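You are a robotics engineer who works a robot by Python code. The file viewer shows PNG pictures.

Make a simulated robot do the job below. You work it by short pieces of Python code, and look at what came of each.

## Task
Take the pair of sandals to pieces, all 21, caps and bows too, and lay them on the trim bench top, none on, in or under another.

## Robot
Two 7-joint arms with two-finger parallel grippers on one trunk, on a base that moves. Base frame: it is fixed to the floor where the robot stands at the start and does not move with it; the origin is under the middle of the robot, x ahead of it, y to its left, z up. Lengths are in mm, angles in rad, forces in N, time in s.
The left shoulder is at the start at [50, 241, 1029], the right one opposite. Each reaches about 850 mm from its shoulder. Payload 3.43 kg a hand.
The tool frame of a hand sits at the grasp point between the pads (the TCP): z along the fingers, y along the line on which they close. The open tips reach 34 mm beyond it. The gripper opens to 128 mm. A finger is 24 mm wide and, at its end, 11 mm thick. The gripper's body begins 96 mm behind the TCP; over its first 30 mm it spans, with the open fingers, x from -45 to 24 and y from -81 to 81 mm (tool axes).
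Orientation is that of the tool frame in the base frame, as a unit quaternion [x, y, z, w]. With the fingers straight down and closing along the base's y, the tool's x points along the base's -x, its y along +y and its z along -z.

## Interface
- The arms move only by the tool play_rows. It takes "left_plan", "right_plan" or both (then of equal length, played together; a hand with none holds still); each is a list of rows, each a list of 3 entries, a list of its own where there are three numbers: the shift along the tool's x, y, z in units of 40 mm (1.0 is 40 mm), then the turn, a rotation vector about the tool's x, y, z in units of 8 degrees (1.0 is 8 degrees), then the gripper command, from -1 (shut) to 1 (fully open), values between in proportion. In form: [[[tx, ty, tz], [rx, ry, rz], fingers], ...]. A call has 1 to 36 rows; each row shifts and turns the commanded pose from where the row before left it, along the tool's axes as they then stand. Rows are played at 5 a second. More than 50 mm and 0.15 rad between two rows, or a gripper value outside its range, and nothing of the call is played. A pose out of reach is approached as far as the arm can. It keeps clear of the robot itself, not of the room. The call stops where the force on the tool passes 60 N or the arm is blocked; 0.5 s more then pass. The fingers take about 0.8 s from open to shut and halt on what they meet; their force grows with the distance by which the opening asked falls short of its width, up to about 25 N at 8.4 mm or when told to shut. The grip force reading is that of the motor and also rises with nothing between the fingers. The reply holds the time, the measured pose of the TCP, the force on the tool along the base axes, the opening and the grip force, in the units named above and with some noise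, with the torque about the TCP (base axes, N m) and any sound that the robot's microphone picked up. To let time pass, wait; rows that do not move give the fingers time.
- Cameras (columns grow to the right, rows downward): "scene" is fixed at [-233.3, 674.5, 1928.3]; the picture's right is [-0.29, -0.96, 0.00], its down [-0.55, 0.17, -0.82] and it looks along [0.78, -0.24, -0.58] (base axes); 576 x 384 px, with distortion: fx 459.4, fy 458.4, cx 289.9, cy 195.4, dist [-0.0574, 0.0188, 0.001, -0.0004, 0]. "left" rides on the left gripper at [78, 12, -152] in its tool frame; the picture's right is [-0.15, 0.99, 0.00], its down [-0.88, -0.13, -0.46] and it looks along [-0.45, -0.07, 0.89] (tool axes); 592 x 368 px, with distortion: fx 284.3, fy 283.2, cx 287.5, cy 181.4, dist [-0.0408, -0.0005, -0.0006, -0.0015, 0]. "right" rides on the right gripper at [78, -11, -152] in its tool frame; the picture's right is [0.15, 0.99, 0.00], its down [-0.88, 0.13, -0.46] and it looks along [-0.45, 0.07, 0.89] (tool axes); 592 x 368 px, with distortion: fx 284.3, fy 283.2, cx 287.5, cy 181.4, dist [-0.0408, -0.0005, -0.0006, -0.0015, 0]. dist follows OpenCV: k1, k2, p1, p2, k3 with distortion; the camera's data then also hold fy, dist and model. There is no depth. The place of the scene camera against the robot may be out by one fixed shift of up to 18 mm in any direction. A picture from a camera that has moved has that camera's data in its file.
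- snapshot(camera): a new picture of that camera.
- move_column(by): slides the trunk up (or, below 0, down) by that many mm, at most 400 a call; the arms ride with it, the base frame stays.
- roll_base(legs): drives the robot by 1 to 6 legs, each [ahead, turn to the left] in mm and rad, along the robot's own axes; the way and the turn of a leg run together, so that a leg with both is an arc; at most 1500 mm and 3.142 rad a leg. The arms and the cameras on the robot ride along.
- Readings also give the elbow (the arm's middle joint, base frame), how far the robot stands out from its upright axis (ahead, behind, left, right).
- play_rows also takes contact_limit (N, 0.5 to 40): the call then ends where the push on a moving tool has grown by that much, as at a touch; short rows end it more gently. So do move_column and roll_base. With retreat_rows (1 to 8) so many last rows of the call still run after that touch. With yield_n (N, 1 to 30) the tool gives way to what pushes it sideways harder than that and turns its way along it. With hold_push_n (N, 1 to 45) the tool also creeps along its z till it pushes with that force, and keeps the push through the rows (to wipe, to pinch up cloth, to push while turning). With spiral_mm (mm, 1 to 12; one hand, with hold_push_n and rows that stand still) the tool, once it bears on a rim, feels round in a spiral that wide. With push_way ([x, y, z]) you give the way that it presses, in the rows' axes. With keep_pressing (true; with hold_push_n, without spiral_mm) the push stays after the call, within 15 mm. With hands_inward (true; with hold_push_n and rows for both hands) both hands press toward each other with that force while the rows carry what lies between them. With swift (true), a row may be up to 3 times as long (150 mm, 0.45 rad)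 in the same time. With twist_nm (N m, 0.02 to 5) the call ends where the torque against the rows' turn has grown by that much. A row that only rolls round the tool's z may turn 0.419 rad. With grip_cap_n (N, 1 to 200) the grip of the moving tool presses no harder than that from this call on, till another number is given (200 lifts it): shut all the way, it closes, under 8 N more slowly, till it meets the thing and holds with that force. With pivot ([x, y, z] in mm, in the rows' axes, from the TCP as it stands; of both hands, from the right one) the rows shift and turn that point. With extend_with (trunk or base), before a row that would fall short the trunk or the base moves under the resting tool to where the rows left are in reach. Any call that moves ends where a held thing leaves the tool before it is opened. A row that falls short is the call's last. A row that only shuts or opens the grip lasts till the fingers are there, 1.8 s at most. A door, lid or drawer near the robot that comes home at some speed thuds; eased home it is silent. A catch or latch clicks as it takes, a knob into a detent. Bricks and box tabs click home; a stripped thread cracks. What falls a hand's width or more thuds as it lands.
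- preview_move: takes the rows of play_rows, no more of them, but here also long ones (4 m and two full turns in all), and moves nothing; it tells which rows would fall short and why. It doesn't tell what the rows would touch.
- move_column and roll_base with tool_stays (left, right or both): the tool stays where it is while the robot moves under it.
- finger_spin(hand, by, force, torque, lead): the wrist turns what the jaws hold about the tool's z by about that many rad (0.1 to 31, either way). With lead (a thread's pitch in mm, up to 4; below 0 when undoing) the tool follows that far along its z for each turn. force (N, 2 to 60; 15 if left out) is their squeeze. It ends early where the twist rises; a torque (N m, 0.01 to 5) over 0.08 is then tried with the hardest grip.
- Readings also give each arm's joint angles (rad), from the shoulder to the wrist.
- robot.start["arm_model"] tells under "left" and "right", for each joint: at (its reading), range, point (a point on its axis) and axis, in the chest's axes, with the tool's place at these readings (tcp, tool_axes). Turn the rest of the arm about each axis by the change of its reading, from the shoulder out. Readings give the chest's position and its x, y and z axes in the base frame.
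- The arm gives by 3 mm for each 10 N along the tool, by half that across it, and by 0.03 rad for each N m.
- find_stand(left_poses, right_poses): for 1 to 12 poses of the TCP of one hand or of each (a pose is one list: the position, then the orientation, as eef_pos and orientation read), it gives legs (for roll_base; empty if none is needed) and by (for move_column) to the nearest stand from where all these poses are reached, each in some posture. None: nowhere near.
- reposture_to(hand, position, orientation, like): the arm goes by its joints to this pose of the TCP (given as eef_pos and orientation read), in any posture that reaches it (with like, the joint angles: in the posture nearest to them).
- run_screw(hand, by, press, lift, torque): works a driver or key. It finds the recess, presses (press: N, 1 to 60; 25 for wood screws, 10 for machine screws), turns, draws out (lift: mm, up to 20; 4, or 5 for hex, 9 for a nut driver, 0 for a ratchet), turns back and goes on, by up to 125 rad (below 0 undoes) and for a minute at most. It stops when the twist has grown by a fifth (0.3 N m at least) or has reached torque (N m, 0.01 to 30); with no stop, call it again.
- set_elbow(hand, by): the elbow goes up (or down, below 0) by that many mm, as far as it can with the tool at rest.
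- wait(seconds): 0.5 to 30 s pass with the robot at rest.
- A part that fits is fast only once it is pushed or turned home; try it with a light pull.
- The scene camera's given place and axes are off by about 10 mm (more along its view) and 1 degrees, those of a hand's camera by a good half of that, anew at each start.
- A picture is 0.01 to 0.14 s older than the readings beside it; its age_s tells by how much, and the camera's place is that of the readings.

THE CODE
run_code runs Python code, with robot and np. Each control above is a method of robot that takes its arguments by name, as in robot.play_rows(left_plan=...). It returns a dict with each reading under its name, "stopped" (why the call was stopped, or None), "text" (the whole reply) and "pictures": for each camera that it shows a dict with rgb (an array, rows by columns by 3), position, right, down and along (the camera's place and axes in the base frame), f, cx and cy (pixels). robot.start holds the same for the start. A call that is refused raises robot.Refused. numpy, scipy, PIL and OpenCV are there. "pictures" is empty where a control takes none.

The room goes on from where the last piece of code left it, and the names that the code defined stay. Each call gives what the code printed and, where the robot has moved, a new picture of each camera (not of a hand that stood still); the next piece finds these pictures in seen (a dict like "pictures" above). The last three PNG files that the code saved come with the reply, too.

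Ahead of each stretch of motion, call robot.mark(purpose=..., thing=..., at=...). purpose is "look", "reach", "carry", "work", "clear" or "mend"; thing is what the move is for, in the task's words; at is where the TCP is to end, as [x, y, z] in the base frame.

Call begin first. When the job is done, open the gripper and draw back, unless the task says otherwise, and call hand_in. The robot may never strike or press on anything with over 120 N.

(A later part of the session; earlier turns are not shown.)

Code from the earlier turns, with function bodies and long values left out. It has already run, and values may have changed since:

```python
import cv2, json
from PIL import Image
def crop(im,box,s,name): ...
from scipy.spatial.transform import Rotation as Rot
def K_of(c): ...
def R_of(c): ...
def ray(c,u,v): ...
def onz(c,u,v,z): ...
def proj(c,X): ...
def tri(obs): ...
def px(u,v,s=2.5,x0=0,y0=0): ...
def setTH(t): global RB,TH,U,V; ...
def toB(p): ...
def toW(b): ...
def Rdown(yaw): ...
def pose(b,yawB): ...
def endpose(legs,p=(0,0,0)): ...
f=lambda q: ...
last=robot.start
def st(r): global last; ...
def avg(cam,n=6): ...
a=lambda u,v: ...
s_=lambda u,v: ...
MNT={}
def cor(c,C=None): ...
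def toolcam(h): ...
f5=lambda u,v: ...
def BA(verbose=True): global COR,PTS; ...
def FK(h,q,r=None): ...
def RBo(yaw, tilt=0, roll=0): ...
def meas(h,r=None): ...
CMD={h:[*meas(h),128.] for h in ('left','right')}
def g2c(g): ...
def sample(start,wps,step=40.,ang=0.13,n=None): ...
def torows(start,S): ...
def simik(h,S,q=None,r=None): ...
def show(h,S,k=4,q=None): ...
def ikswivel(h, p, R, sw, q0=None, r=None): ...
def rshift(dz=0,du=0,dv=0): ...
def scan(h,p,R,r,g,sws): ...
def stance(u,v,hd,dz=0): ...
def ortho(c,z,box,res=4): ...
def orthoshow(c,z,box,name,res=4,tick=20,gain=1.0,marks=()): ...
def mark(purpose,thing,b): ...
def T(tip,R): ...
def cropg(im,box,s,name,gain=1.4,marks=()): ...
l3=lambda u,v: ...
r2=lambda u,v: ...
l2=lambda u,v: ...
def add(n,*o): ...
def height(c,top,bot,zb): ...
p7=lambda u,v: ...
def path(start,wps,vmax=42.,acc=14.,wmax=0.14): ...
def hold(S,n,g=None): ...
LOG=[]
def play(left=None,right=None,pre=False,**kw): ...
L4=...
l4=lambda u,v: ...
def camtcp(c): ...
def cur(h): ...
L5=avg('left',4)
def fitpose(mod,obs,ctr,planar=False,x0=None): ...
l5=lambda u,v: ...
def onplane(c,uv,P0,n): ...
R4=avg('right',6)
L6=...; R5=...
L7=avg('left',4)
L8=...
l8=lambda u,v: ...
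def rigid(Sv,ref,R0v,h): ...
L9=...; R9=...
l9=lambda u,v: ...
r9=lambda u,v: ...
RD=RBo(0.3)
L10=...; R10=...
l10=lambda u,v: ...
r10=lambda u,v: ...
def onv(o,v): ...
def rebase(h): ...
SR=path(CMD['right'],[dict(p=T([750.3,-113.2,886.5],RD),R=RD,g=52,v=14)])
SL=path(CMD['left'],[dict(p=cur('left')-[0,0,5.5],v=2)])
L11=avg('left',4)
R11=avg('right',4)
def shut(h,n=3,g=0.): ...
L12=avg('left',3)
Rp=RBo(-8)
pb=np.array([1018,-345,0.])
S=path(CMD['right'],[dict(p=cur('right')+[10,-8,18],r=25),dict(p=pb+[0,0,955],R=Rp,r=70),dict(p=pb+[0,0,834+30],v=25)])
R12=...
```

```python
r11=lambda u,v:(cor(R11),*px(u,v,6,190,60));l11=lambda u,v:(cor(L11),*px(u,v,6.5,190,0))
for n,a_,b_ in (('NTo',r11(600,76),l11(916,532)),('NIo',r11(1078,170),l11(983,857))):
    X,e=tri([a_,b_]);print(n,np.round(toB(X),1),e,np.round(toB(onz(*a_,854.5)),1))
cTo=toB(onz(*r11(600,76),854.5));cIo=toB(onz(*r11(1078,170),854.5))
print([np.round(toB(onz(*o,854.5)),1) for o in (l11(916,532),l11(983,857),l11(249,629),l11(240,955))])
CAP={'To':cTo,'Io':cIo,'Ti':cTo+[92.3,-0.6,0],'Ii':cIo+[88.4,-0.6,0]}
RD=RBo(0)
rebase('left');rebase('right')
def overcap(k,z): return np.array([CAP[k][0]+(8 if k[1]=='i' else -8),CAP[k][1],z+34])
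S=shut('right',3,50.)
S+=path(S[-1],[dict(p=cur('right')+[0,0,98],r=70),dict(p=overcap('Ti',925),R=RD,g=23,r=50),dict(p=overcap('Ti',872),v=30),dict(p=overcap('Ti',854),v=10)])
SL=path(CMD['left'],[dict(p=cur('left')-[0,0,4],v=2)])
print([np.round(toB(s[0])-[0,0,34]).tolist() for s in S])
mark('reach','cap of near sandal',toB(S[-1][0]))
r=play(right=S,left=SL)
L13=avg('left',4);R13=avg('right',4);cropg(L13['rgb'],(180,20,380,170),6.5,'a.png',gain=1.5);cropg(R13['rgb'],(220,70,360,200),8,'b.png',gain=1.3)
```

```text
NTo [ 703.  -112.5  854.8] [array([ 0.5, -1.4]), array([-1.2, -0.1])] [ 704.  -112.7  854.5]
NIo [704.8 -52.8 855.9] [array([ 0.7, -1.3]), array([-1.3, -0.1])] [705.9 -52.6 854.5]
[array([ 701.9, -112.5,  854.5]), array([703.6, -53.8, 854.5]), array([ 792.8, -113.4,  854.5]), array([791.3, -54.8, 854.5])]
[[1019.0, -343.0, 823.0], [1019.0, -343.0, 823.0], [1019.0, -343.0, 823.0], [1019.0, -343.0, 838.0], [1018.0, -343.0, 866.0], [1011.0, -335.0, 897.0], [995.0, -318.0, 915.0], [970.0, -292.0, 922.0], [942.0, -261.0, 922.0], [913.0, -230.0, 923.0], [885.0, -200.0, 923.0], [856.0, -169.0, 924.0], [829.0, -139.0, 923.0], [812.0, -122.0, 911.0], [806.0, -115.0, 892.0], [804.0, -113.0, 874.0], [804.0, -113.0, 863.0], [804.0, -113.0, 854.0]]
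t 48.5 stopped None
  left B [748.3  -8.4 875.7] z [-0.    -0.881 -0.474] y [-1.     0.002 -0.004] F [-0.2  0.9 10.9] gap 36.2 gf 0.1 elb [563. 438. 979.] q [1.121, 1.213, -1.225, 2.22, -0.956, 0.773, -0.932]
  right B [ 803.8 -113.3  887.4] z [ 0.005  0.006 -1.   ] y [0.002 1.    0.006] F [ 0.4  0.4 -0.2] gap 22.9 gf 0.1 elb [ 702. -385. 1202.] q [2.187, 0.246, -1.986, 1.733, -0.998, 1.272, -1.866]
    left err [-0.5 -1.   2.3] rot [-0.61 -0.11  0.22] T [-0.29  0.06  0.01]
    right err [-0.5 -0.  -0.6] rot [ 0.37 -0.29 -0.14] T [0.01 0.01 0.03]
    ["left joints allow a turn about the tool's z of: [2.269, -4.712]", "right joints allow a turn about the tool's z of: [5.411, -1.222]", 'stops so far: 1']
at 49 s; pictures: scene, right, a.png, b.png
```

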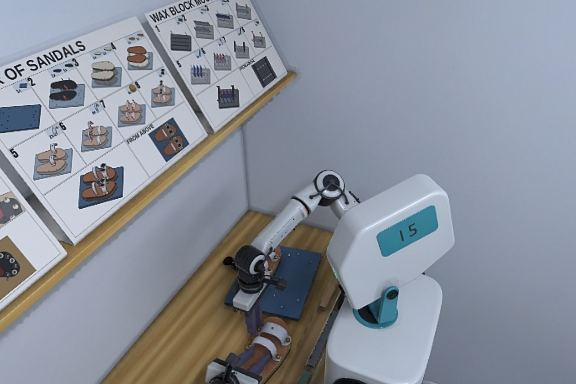

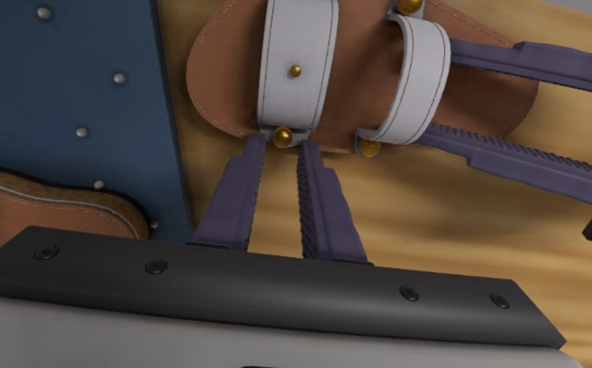

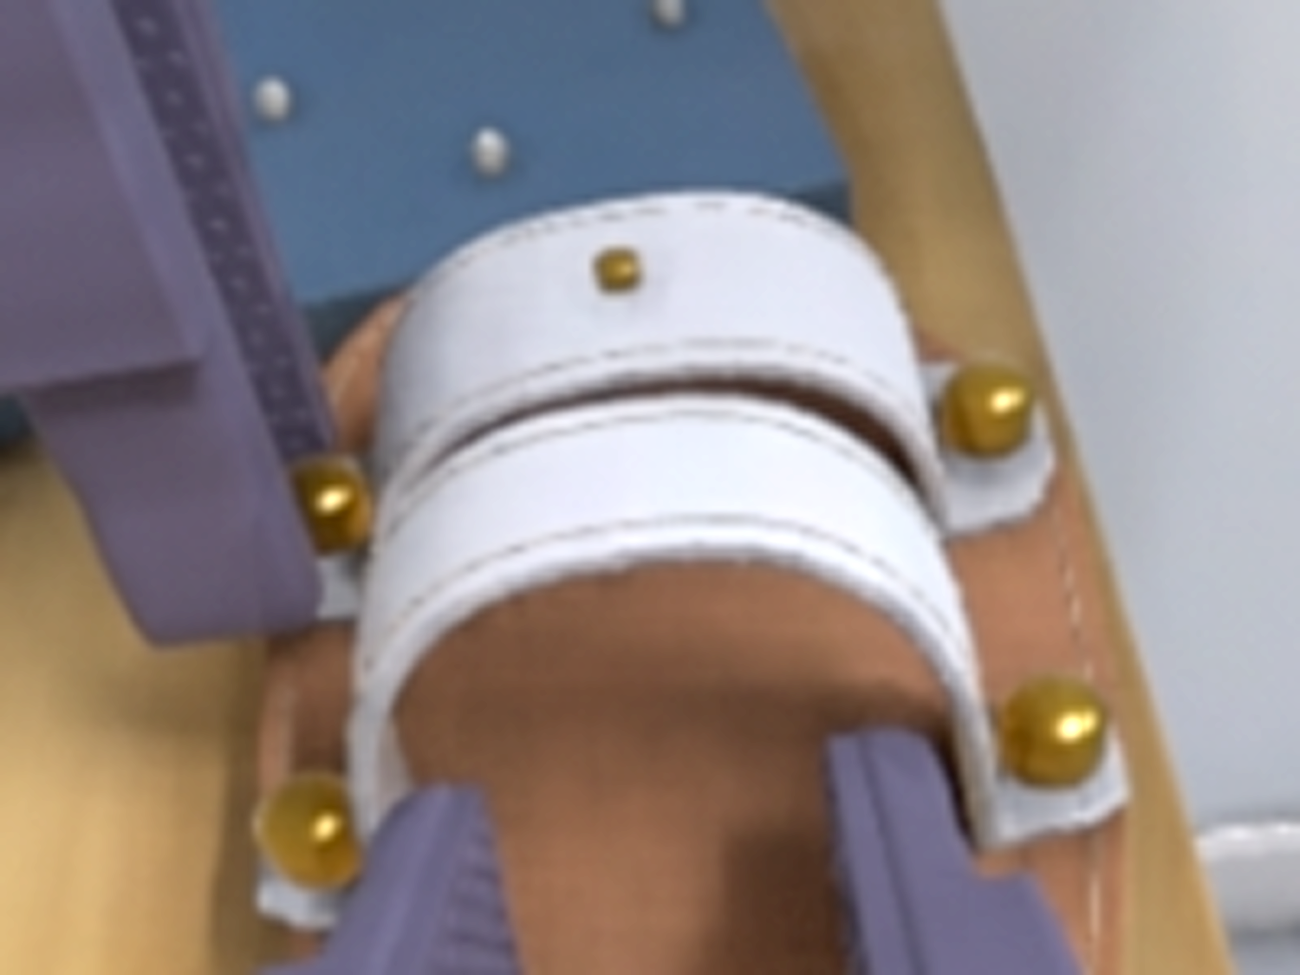

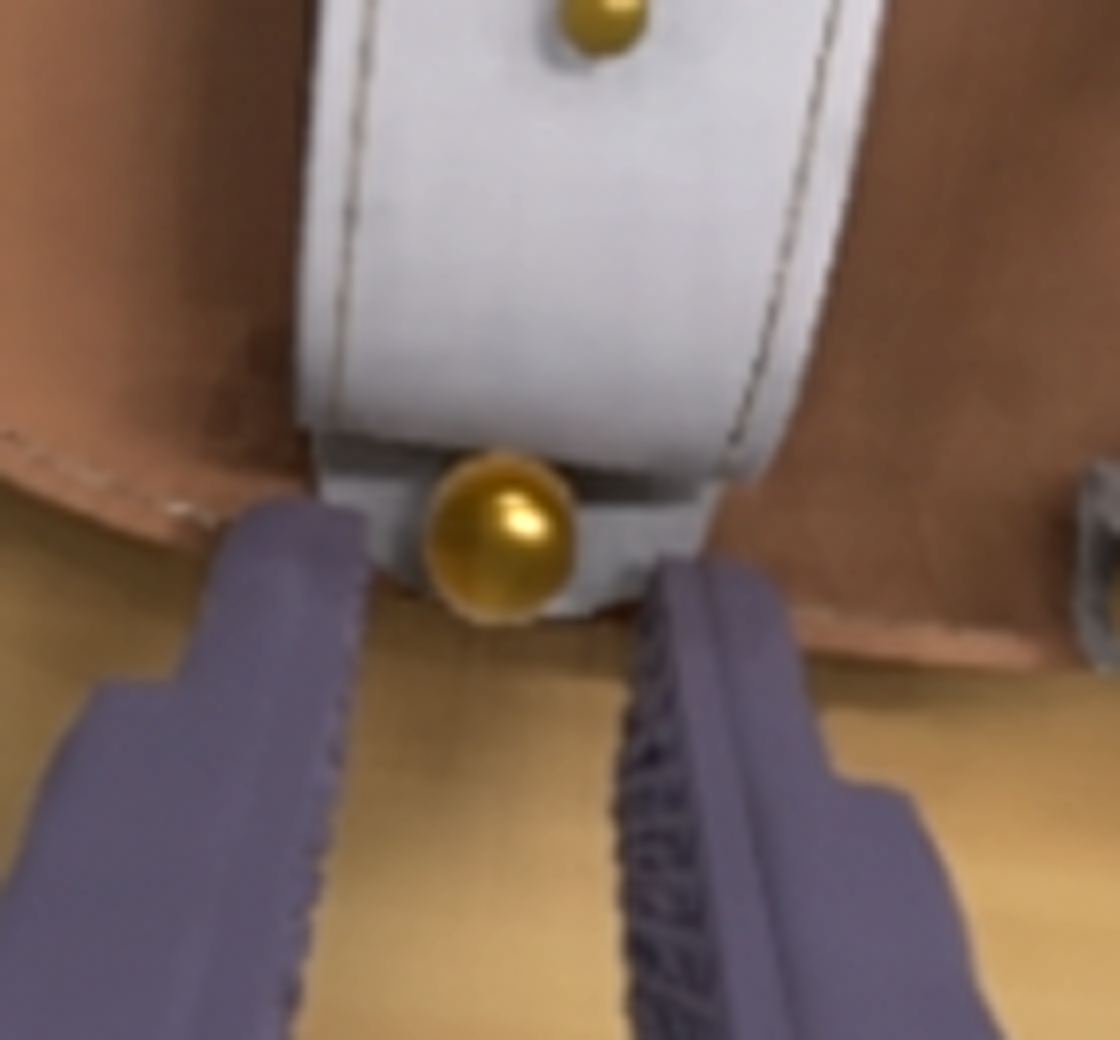

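```python
l13=lambda u,v:(cor(L13),*px(u,v,6.5,180,20));r13=lambda u,v:(cor(R13),*px(u,v,8,220,70))
X,e=tri([l13(323,506),r13(501,538)]);print('cap',np.round(toB(X),1),e)
X2,e=tri([l13(617,268),r13(604,12)]);print('stud',np.round(toB(X2),1),e)
pr,Rr=meas('right');print('cap in tool',np.round(Rr.T@(X-pr),1))
for z in (854,855,856): print(z,np.round(toB(onz(*r13(501,538),z)),1),np.round(toB(onz(*l13(990,410),z)),1),np.round(toB(onz(*l13(1054,732),z)),1),np.round(toB(onz(*l13(312,830),z)),1))
print('finger edge',onv(l13(230,638),-91.8),onv(l13(230,638),-93.5))
print('tab rear top',onv(l13(335,612),-96.3),'cap base rear',onv(l13(335,552),-113.3+6.2),onv(l13(985,458),-112.8+6.2))
print([np.round((proj(cor(R13),pr+Rr@[11.3,y,34])[0]-[220,70]+.5)*8) for y in (-11.45,11.45)])
```

```text
cap [ 794.6 -114.5  853.8] [array([-1.4, -0.1]), array([ 0.2, -1.9])]
stud [ 748.6 -113.7  882.8] [array([-1.6,  0.1]), array([ 0.4, -2.6])]
cap in tool [ 9.4 -1.5 33.6]
854 [ 795.9 -114.5  854. ] [ 701.4 -112.6  854. ] [703.6 -53.4 854. ] [791.8 -54.4 854. ]
855 [ 795.5 -114.5  855. ] [ 701.6 -111.3  855. ] [703.8 -52.5 855. ] [791.5 -53.5 855. ]
856 [ 795.2 -114.6  856. ] [ 701.8 -110.1  856. ] [704.  -51.6 856. ] [791.1 -52.6 856. ]
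finger edge [805.274006   -91.8        852.41619284] [805.92068898 -93.5        850.92068858]
tab rear top [791.88973925 -96.3        850.18239923] cap base rear [ 792.02638096 -107.1         851.26821507] [ 703.09541387 -106.6         851.07233168]
[array([388., 485.]), array([657., 521.])]
at 49 s; pictures: none, as the robot has not moved
```

```python
def imp(c,r,h):
    p,R=meas(h,r);return np.round(R.T@(np.array(c['position'])-p),1),np.round(np.degrees(Rot.from_matrix(MNT[h][1].T@R_of(c)@R).as_rotvec()),2)
print('now',imp(R13,last,'right'),imp(L13,last,'left'))
for h,cs in (('right',[R4,R5,R9,R10,R11,R12,R13]),('left',[L4,L5,L6,L7,L8,L9,L10,L11,L12,L13])):
    for c in cs:
        p=camtcp(c)[0];d=[np.linalg.norm(meas(h,r)[0]-p) for r in LOG];i=int(np.argmin(d));print(h,i,imp(c,LOG[i],h))
print(last['pictures'].keys())
```

```text
now (array([  75.6,  -11.4, -154.3]), array([ 0.06, -0.05, -0.17])) (array([  77.3,   11.1, -152.7]), array([ 0.09, -0.01,  0.05]))
right 3 (array([  74.9,  -13.2, -153.1]), array([ 0.07, -0.09, -0.21]))
right 4 (array([  78. ,  -10.1, -154.6]), array([ 0.12,  0.02, -0.26]))
right 8 (array([  75.9,  -12.1, -153.8]), array([ 0.17,  0.09, -0.1 ]))
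right 9 (array([  75.5,  -10.2, -152.5]), array([ 0.07,  0.09, -0.09]))
right 11 (array([  75.8,  -10. , -154. ]), array([ 0.22, -0.08, -0.09]))
right 14 (array([  76.5,  -12.1, -152.1]), array([ 0.12,  0.11, -0.08]))
right 15 (array([  75.6,  -11.4, -154.3]), array([ 0.06, -0.05, -0.17]))
left 0 (array([  78.1,   11.7, -152.2]), array([ 0.18, -0.06,  0.  ]))
left 3 (array([  78.9,   10.9, -152.7]), array([-0.16, -0.01,  0.09]))
left 3 (array([  78.8,   11. , -153.3]), array([-0.2 , -0.04,  0.1 ]))
left 5 (array([  77.8,   11.1, -152.1]), array([-0.12, -0.09,  0.03]))
left 6 (array([  77.1,   12.1, -151.7]), array([-0.07, -0.05,  0.13]))
left 8 (array([  77.9,    9.9, -152.1]), array([ 0.01, -0.  , -0.05]))
left 9 (array([  77.3,   11.6, -153.4]), array([-0.1 , -0.53,  0.01]))
left 15 (array([  79.2,   11.6, -150.5]), array([0.16, 0.68, 0.09]))
left 15 (array([  79.2,   11.5, -150.5]), array([0.13, 0.69, 0.11]))
left 9 (array([  72.8,   13.4, -154.8]), array([-0.33, -1.77, -0.16]))
dict_keys([])
at 49 s; pictures: none, as the robot has not moved
```

```python
for c in (L5,L6,L10,L11,L12,L13): print(np.round(toB(c['position']),1),np.round(toB(c['along']),4))
for i,r in enumerate(LOG): print(i,r['time_s'],np.round(toB(r['left_eef_pos']),1),np.round(toB(FK('left',r['left_joint angles'],r)[0]),1),np.round(toB(r['right_eef_pos']),1),np.round(toB(FK('right',r['right_joint angles'],r)[0]),1),np.round(toB(r['chest position']),1),r['robot x, y, heading'])
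```

```text
[ 757.4 -198.6 1027.5] [ 0.1391 -0.5288 -0.8372]
[ 757.3 -198.1 1027.7] [ 0.1396 -0.5292 -0.8369]
[ 738.5   85.9 1019.3] [ 0.0622 -0.5524 -0.8313]
[ 736.3   86.6 1016.7] [ 0.0656 -0.5604 -0.8256]
[ 736.4   86.6 1016.7] [ 0.0659 -0.5603 -0.8256]
[ 736.8   89.5 1016.1] [ 0.067  -0.5702 -0.8187]
0 12.6 [ 782.2 -289.8  863.4] [ 782.2 -290.5  865. ] [ 702.5  -90.3 1165.1] [ 703.3  -90.4 1165.4] [ 398.9  -87.7 1027.3] [332.8, 238.8, 0.849]
1 13.7 [ 779.3 -288.3  864.5] [ 779.6 -288.7  864.5] [ 702.6  -89.9 1165. ] [ 703.3  -90.  1165.4] [ 398.9  -87.4 1027.3] [332.8, 238.8, 0.849]
2 14.8 [ 778.5 -289.7  883.3] [ 781.  -289.4  883.3] [ 702.6  -90.1 1165.1] [ 703.3  -90.2 1165.4] [ 398.9  -87.5 1027.3] [332.8, 238.8, 0.849]
3 19.4 [ 780.4 -288.7  882.5] [ 780.7 -288.6  883.8] [ 793.2 -355.9  986.6] [ 794.9 -357.   987.1] [ 399.   -86.8 1030.4] [332.8, 238.8, 0.849]
4 21.2 [ 780.4 -288.5  882.2] [ 778.8 -289.3  883. ] [ 800.2 -353.3  950.9] [ 799.5 -353.   951.6] [ 397.9  -87.5 1028.4] [332.8, 238.8, 0.849]
5 23.0 [ 779.4 -287.4  884.1] [ 778.8 -288.5  883.6] [ 798.7 -347.6  953.4] [ 798.1 -347.2  953.8] [ 397.9  -87.9 1028.4] [332.9, 238.8, 0.849]
6 24.3 [ 779.3 -290.3  884.6] [ 778.7 -290.6  884.1] [ 798.5 -343.2  955.5] [ 797.5 -343.5  955.6] [ 398.5  -88.2 1028.7] [332.8, 238.8, 0.849]
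7 27.7 [744.    6.7 859. ] [743.7   6.4 858.1] [757.8 -46.1 931.4] [757.7 -47.1 931.6] [ 398.6  -88.1 1028.5] [332.8, 238.8, 0.849]
8 29.4 [742.2   9.5 848.6] [742.2   8.5 848.2] [756.7 -45.9 921.9] [756.2 -47.4 921.7] [ 398.3  -87.9 1028.5] [332.8, 238.8, 0.849]
9 33.7 [749.2  -8.2 875.5] [749.   -9.  876.2] [ 751.5 -112.4  950.3] [ 751.9 -112.5  950.5] [ 398.3  -88.1 1028.5] [332.8, 238.8, 0.849]
10 35.2 [748.3  -8.3 877.1] [748.9  -8.7 876.4] [ 751.4 -112.5  950.4] [ 751.7 -112.9  950.3] [ 398.3  -88.1 1028.3] [332.8, 238.8, 0.849]
11 36.7 [747.1  -8.5 875.3] [748.   -8.5 875.5] [ 751.  -112.8  920.5] [ 751.  -112.5  920. ] [ 397.9  -88.2 1028.5] [332.8, 238.8, 0.849]
12 39.7 [747.2  -8.6 875.3] [748.3  -8.5 875.8] [ 750.8 -112.6  941.2] [ 750.3 -112.8  940.7] [ 397.9  -88.2 1028.2] [332.8, 238.8, 0.849]
13 43.0 [747.2  -8.6 875.3] [747.2  -7.1 876.3] [1018.5 -344.9  863.8] [1017.8 -343.2  864.3] [ 397.3  -86.8 1030.6] [332.8, 238.8, 0.849]
14 44.5 [748.8  -7.4 877.4] [748.5  -6.7 876.7] [1018.8 -343.4  856.9] [1018.3 -343.6  856.9] [ 397.8  -86.7 1030.3] [332.8, 238.8, 0.849]
15 48.5 [748.3  -8.4 875.7] [748.   -7.4 876.2] [ 803.8 -113.3  887.4] [ 803.5 -111.8  888.8] [ 397.3  -86.6 1030.8] [332.8, 238.8, 0.849]
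at 49 s; pictures: none, as the robot has not moved
```

```python
print(np.round(toB(camtcp(R13)[0]),1),np.round(cur('right'),1))
OFFR=toB(camtcp(R13)[0])-cur('right');print(OFFR)
S=path(CMD['right'],[dict(p=cur('right')+[-3.8,-0.7,-2.5],v=3)])
r=play(right=S+hold(S,2))
L14=avg('left',4);R14=avg('right',4);cropg(L14['rgb'],(180,60,280,150),10,'a.png',gain=1.6);cropg(R14['rgb'],(240,100,330,170),10,'b.png',gain=1.3)
print(np.round(toB(camtcp(R14)[0]),1),np.round(cur('right'),1))
```

```text
[ 806.1 -113.8  889.6] [ 804.3 -113.3  888. ]
[ 1.76525772 -0.52651384  1.62492487]
t 49.4 stopped None
  left B [748.4  -8.5 875.7] z [-0.    -0.881 -0.474] y [-1.     0.002 -0.004] F [ 0.4  0.6 10.5] gap 36.2 gf 0.1 elb [563. 438. 979.] q [1.121, 1.213, -1.223, 2.22, -0.956, 0.775, -0.932]
  right B [ 800.4 -114.8  886.2] z [ 0.005  0.006 -1.   ] y [0.004 1.    0.006] F [ 0.3  0.3 -0.2] gap 22.9 gf 0.0 elb [ 700. -391. 1201.] q [2.19, 0.258, -1.988, 1.758, -1.004, 1.264, -1.854]
    right err [-0.1 -0.9  0.7] rot [ 0.37 -0.29 -0.24] T [ 0.01  0.01 -0.01]
    ["right joints allow a turn about the tool's z of: [5.411, -1.222]", 'stops so far: 1']
[ 802.1 -115.2  887.1] [ 800.5 -114.   885.5]
at 49 s; pictures: scene, right, a.png, b.png
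```

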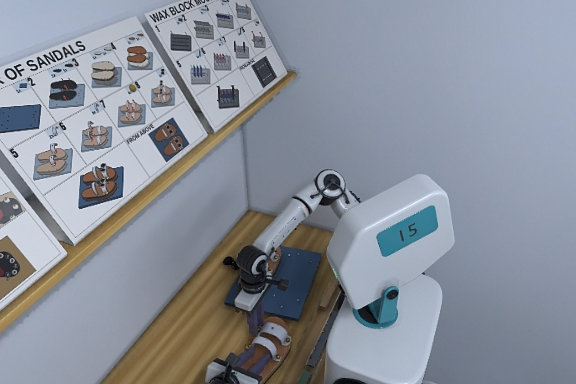

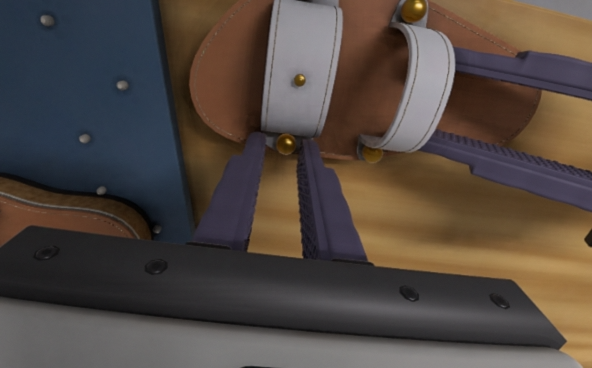

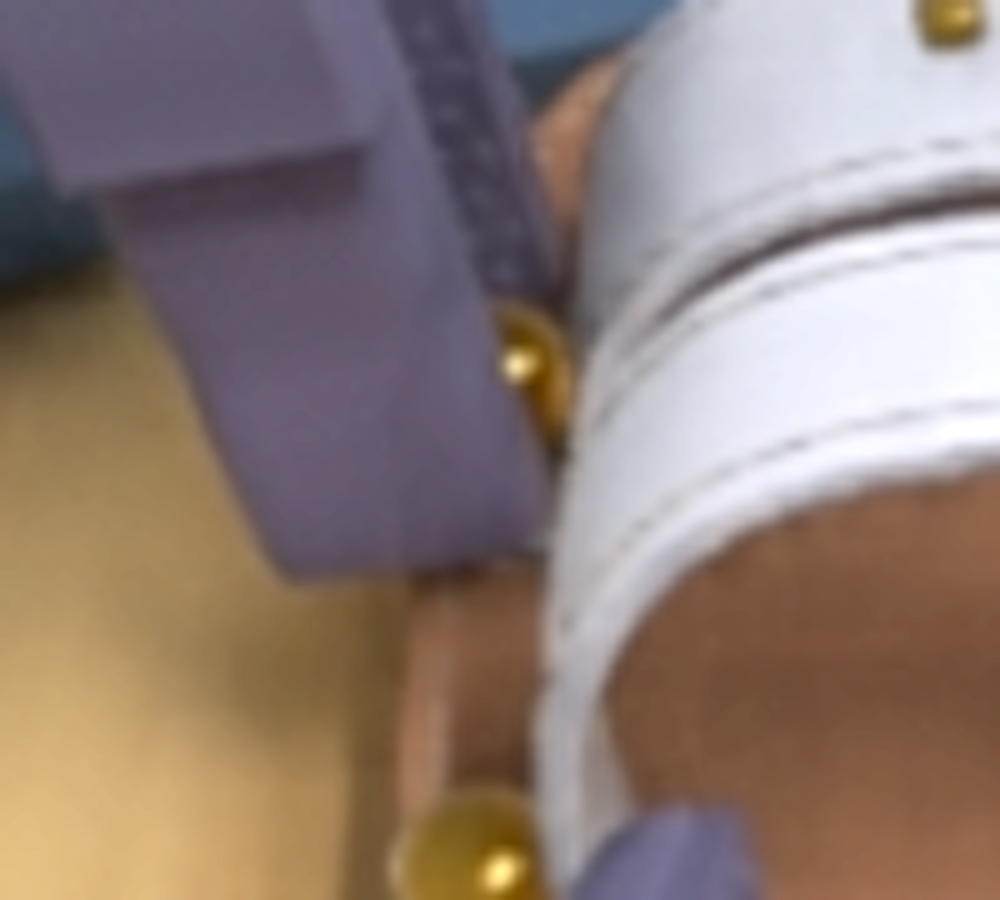

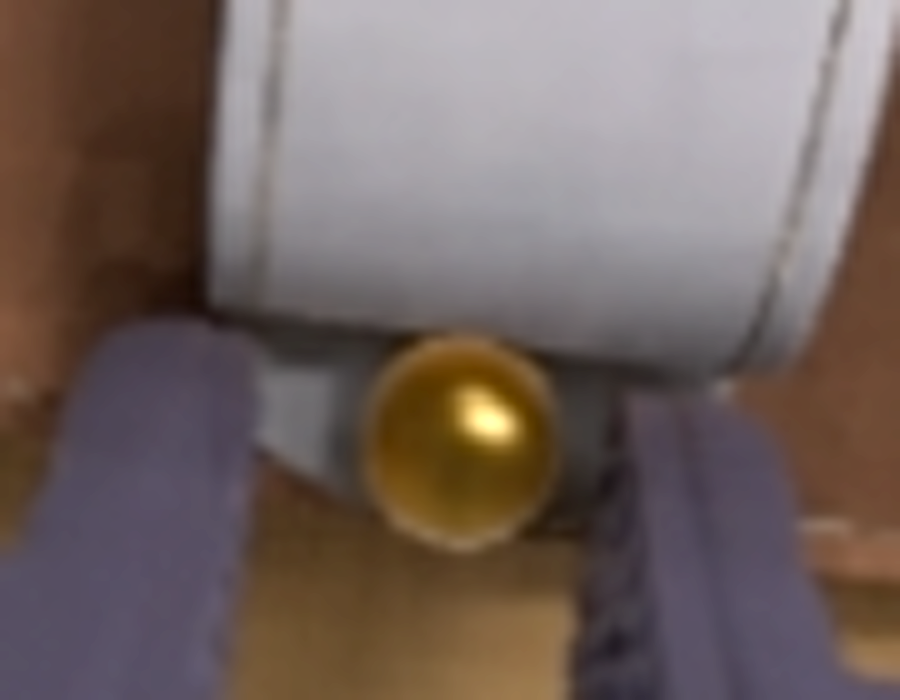

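```python
def pullcap(d=(0,0,0)):
    p=cur('right')+d;R=CMD['right'][1]
    S=[(toW(p),R,0.)]*3;S+=path(S[-1],[dict(p=p+[0,0,7],v=3.5),dict(p=p+[0,0,20],v=9)])
    mark('work','cap',p+[0,0,20])
    r=play(right=S);return p,r
pk,r=pullcap((0,0.8,0))
L15=avg('left',3);R15=avg('right',3);cropg(L15['rgb'],(180,20,380,170),5,'a.png',gain=1.5);cropg(R15['rgb'],(240,100,330,170),8,'b.png',gain=1.3)
```

```text
t 51.8 stopped None
  left B [748.3  -8.4 875.7] z [-0.    -0.881 -0.474] y [-1.     0.002 -0.004] F [ 0.6  0.2 10.7] gap 36.2 gf 0.0 elb [563. 438. 979.] q [1.121, 1.213, -1.223, 2.22, -0.956, 0.775, -0.932]
  right B [ 799.5 -114.   907.2] z [ 0.008  0.007 -1.   ] y [0.004 1.    0.007] F [ 0.2 -0.4  0.2] gap 12.1 gf 24.7 elb [ 696. -388. 1211.] q [2.215, 0.262, -1.955, 1.733, -0.976, 1.311, -1.866]
    right err [-1.  -0.8  1.7] rot [ 0.43 -0.44 -0.24] T [-0.03 -0.03  0.01]
    ["right joints allow a turn about the tool's z of: [5.411, -1.222]", 'heard: pop', 'stops so far: 1']
at 52 s; pictures: scene, right, a.png, b.png
```

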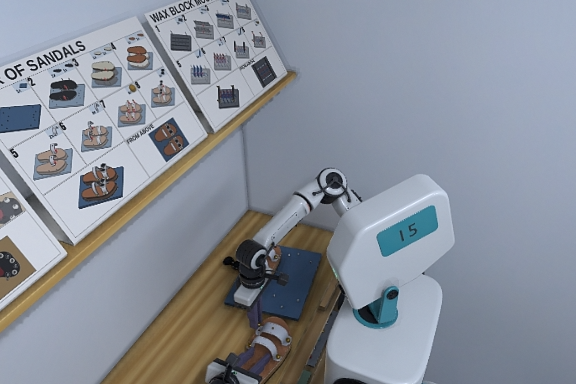

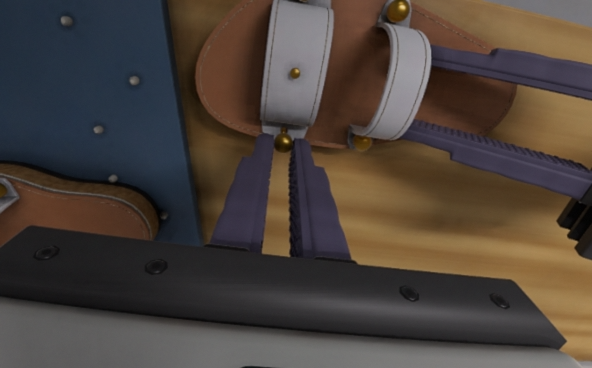

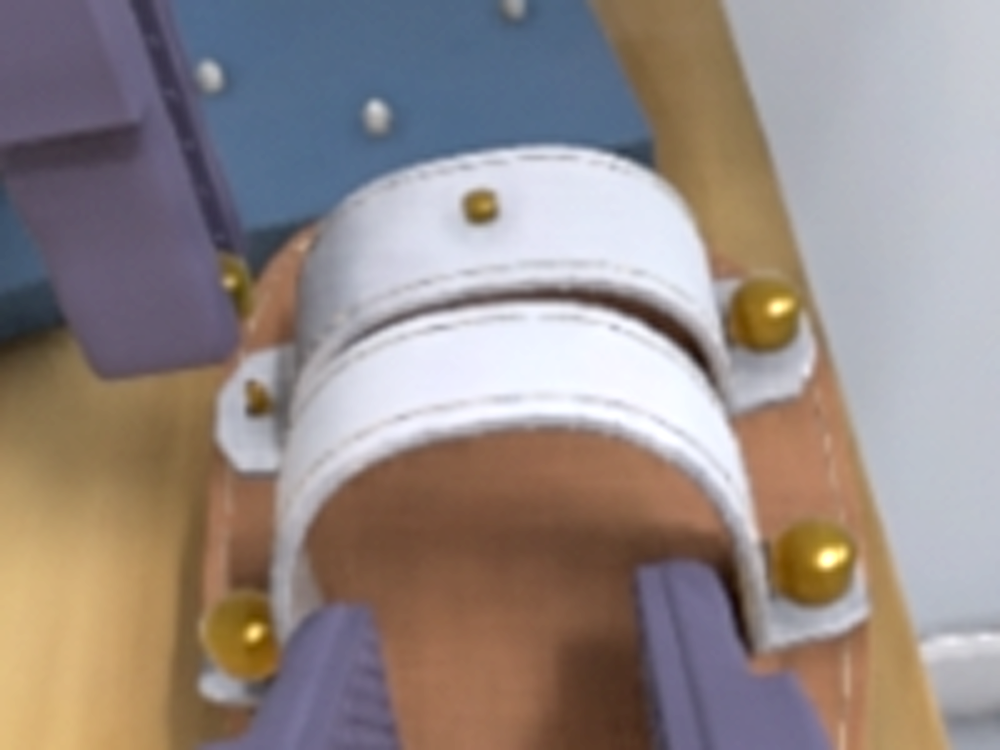

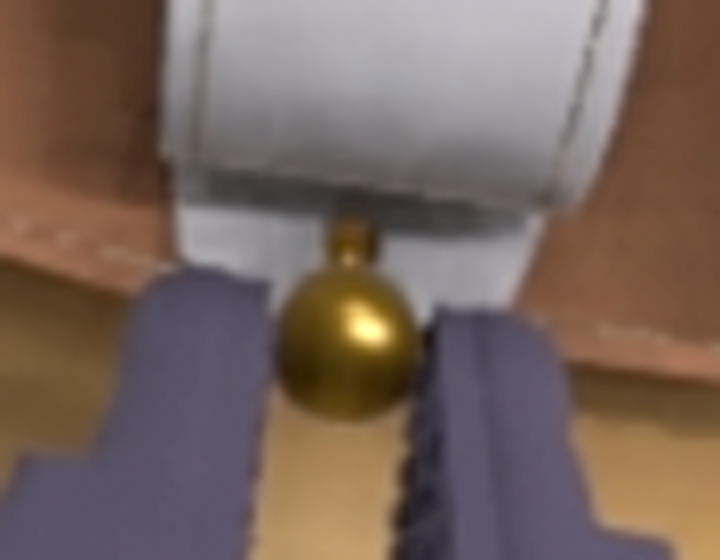

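```python
ZC=854.5
ref14=toB(onz(cor(R14),*px(462,443,10,240,100),ZC))-toB(camtcp(R14)[0]);print('ref',ref14)
def findcap(c,guess,zc,name=None,w=22):
    cc=cor(c);u0,v0=proj(cc,toW([guess[0],guess[1],zc]))[0];x0,y0=int(u0)-w,max(0,int(v0)-w)
    im=cv2.resize(c['rgb'][y0:y0+2*w,x0:x0+2*w],None,fx=10,fy=10,interpolation=cv2.INTER_CUBIC).astype(float)
    dist=np.dot(toW([guess[0],guess[1],zc])-cc['position'],cc['along']);rad=6.15*284/dist*10
    g=(im[...,1]-im[...,2])/(im[...,0]+10)
    yy,xx=np.mgrid[-130:131,-130:131];rr=np.hypot(xx,yy)
    k=((rr<rad)&(rr>rad*0.55)).astype(float);k/=k.sum();k2=((rr>=rad)&(rr<rad*1.25)).astype(float);k-=k2/k2.sum()
    sc=cv2.filter2D(g,-1,k,borderType=cv2.BORDER_REPLICATE);y,x=np.unravel_index(np.argmax(sc),sc.shape)
    if name:
        o=np.clip(im*1.4,0,255).astype(np.uint8).copy();cv2.circle(o,(int(x),int(y)),int(rad),(255,0,0),1);Image.fromarray(o).save(name)
    return toB(onz(cc,*px(x,y,10,x0,y0),zc)),sc[y,x]
print(findcap(R14,CAP['Ti'],ZC,'c.png'))
ZP=856.8
def carry(start,dest,zhi,R=None,r0=25):
    p=toB(start[0]);R=start[1] if R is None else R
    return path(start,[dict(p=[p[0],p[1],zhi+34],r=r0),dict(p=[dest[0],dest[1],zhi+34],R=R,r=55),dict(p=[dest[0],dest[1],dest[2]+10],v=30),dict(p=dest,v=7)])
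def leave(g,dest,zhi,R,g2,nopen=3,rend=35):
    S=shut('right',nopen,g);p=cur('right')
    return S+path(S[-1],[dict(p=p+[0,0,18],v=20),dict(p=[p[0],p[1],zhi+34],r=45),dict(p=[dest[0],dest[1],zhi+34],R=R,g=g2,r=rend),dict(p=dest,v=25)])
def precap(k,z=866): return np.array([CAP[k][0]+(6 if k[1]=='i' else -8),CAP[k][1],z+34])
S=carry(CMD['right'],[1021,-298,ZP],895,RBo(-4));print([np.round(toB(s[0])-[0,0,34]).tolist() for s in S])
mark('carry','cap',[1021,-298,ZP])
r=play(right=S+hold(S,1))
R16=avg('right',2);cropg(R16['rgb'],(200,70,370,200),5,'a.png',gain=1.3)
```

```text
ref [ -6.58741366   2.24546142 -32.61137732]
(array([ 794.8655542 , -113.06230871,  854.5       ]), np.float64(0.21634893035200845))
[[802.0, -114.0, 884.0], [815.0, -125.0, 895.0], [845.0, -151.0, 895.0], [876.0, -177.0, 895.0], [908.0, -203.0, 895.0], [939.0, -229.0, 895.0], [970.0, -255.0, 895.0], [998.0, -279.0, 891.0], [1013.0, -291.0, 878.0], [1020.0, -297.0, 858.0], [1021.0, -298.0, 838.0], [1021.0, -298.0, 829.0], [1021.0, -298.0, 823.0]]
t 54.9 stopped None
  left B [748.4  -8.3 875.7] z [-0.    -0.881 -0.474] y [-1.     0.002 -0.004] F [-0.6  0.2 11.4] gap 36.2 gf 0.2 elb [564. 437. 982.] q [1.115, 1.213, -1.227, 2.218, -0.958, 0.771, -0.937]
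  right B [1020.6 -299.4  855.5] z [ 0.003 -0.004 -1.   ] y [ 0.071  0.997 -0.003] F [-0.4 -0.4 -0.4] gap 12.1 gf 25.2 elb [ 741. -402. 1111.] q [1.861, 0.3, -2.07, 0.805, -1.089, 1.482, -2.66]
    right err [-0.4 -1.4 -1.3] rot [-0.2  -0.16 -0.09] T [ 0.    0.01 -0.04]
    ["right joints allow a turn about the tool's z of: [5.76, -0.349]", 'stops so far: 1']
at 55 s; pictures: scene, right, c.png, a.png
```

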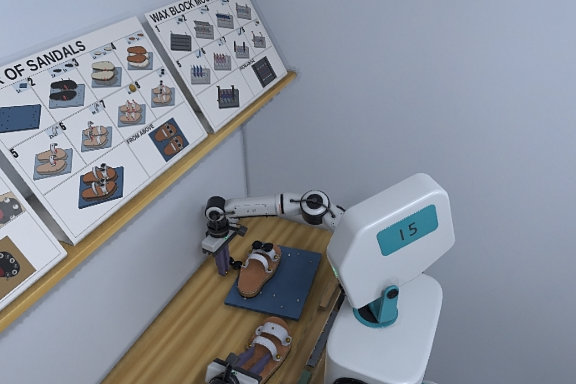

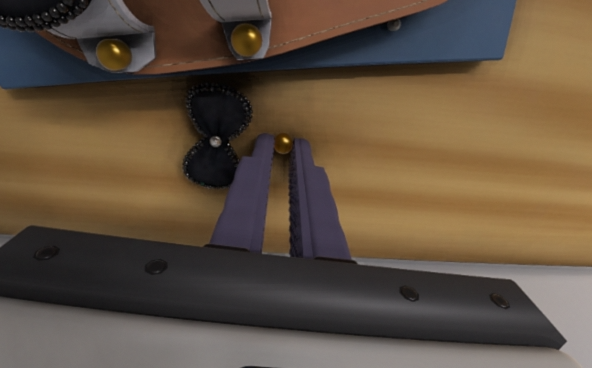

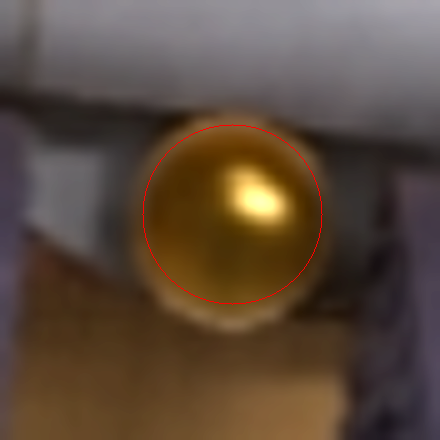

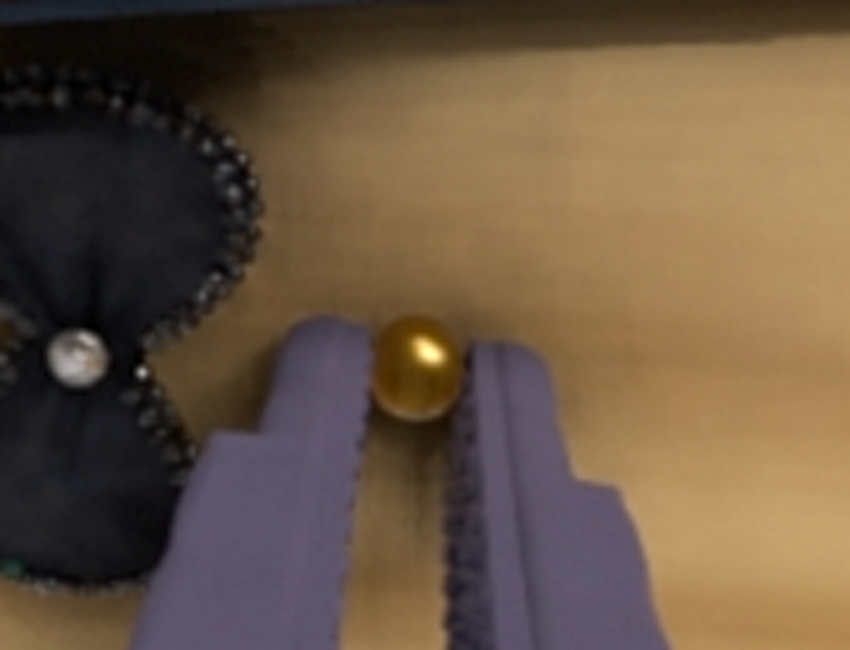

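```python
def lookcap(k):
    c=avg('right',4);X,s=findcap(c,CAP[k],ZC,'a.png');t=toB(camtcp(c)[0])
    want=np.array([X[0]+(6.8 if k[1]=='i' else -6.6),X[1]-0.75,ZC+32.0])
    print(k,'cap',np.round(X,1),'score',round(s,2),'camtcp',np.round(t,1),'cmd',np.round(cur('right'),1),'delta',np.round(want-t,1))
    cropg(c['rgb'],(220,70,360,200),6,'b.png',gain=1.3)
    return want-t
mark('reach','cap',precap('To'))
S=leave(23.,precap('To'),915,RD,23.,rend=45);print([np.round(toB(s[0])-[0,0,34]).tolist() for s in S])
r=play(right=S);d=lookcap('To')
```

```text
[[1021.0, -298.0, 823.0], [1021.0, -298.0, 823.0], [1021.0, -298.0, 823.0], [1021.0, -298.0, 838.0], [1021.0, -298.0, 864.0], [1016.0, -295.0, 896.0], [995.0, -283.0, 914.0], [959.0, -263.0, 915.0], [923.0, -242.0, 915.0], [887.0, -222.0, 915.0], [851.0, -201.0, 915.0], [814.0, -180.0, 915.0], [778.0, -159.0, 915.0], [742.0, -139.0, 915.0], [713.0, -122.0, 910.0], [701.0, -116.0, 896.0], [696.0, -113.0, 878.0], [696.0, -113.0, 866.0]]
t 59.9 stopped None
  left B [748.4  -8.5 875.7] z [-0.    -0.881 -0.474] y [-1.     0.002 -0.004] F [-0.1  0.1 10.1] gap 36.2 gf 0.1 elb [565. 439. 979.] q [1.122, 1.213, -1.223, 2.22, -0.956, 0.775, -0.93]
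  right B [ 697.6 -112.5  901.7] z [ 0.003  0.003 -1.   ] y [-0.     1.     0.003] F [ 0.6 -0.1 -0.2] gap 23.0 gf 0.1 elb [ 672. -398. 1237.] q [2.344, 0.276, -1.908, 2.061, -0.918, 1.192, -1.614]
    right err [1.6 0.2 1.7] rot [ 0.16 -0.2   0.01] T [-0.02 -0.01  0.03]
    ["right joints allow a turn about the tool's z of: [5.411, -1.571]", 'stops so far: 1']
To cap [ 702.1 -114.   854.5] score 0.27 camtcp [ 699.9 -112.2  903.1] cmd [ 696.  -112.7  900. ] delta [ -4.4  -2.5 -16.6]
at 60 s; pictures: scene, right, a.png, b.png
```

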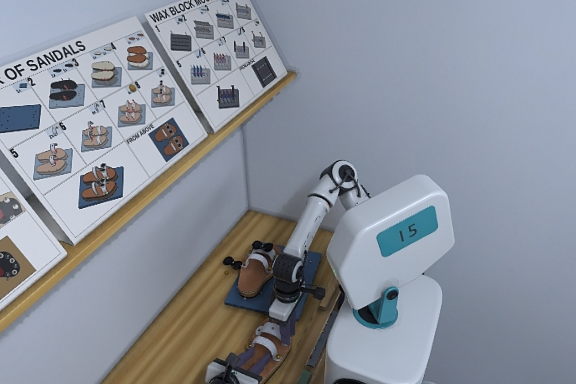

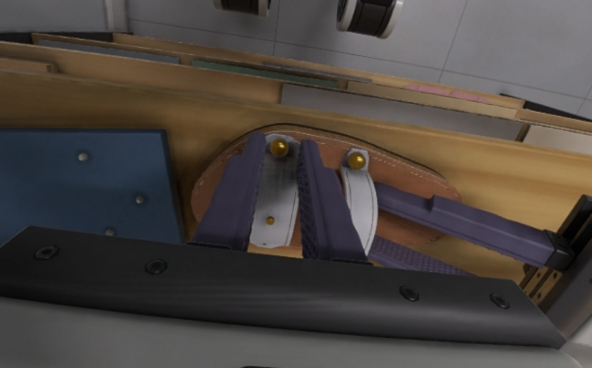

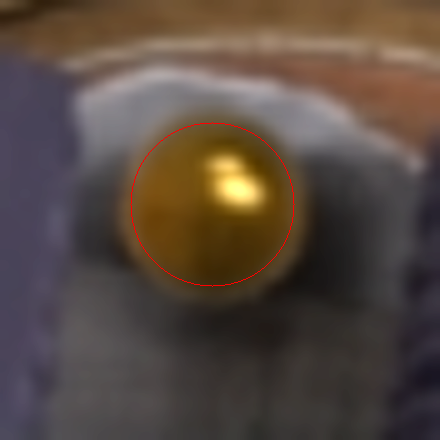

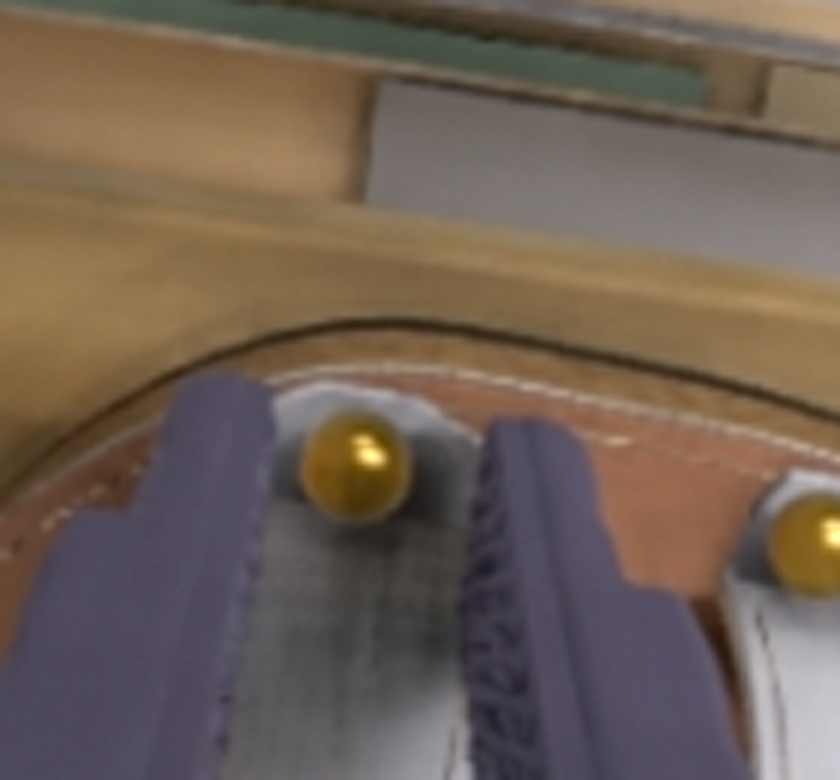

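```python
def down(d):
    p=cur('right');return path(CMD['right'],[dict(p=p+[d[0],d[1],-3],r=4,v=8),dict(p=p+d,v=8)])
d[2]=-16.2
r=play(right=down(d));d=lookcap('To')
L17=avg('left',3);cropg(L17['rgb'],(270,20,400,170),6,'c.png',gain=1.5)
```

```text
t 60.7 stopped None
  left B [748.4  -8.5 875.7] z [-0.    -0.881 -0.474] y [-1.     0.002 -0.004] F [-0.9  0.9 11. ] gap 36.2 gf 0.0 elb [563. 438. 981.] q [1.122, 1.213, -1.223, 2.22, -0.956, 0.775, -0.93]
  right B [ 692.5 -115.4  885.8] z [ 0.003  0.001 -1.   ] y [-0.002  1.     0.001] F [1.1 0.7 0.1] gap 23.0 gf 0.1 elb [ 671. -395. 1234.] q [2.328, 0.272, -1.929, 2.103, -0.956, 1.15, -1.581]
    right err [ 0.9 -0.2  2. ] rot [ 0.06 -0.15  0.12] T [-0.   -0.04 -0.05]
    ["right joints allow a turn about the tool's z of: [5.411, -1.571]", 'stops so far: 1']
To cap [ 701.  -114.6  854.5] score 0.22 camtcp [ 694.5 -115.4  884.7] cmd [ 691.6 -115.2  883.8] delta [-0.2 -0.   1.8]
at 61 s; pictures: scene, right, a.png, b.png, c.png
```

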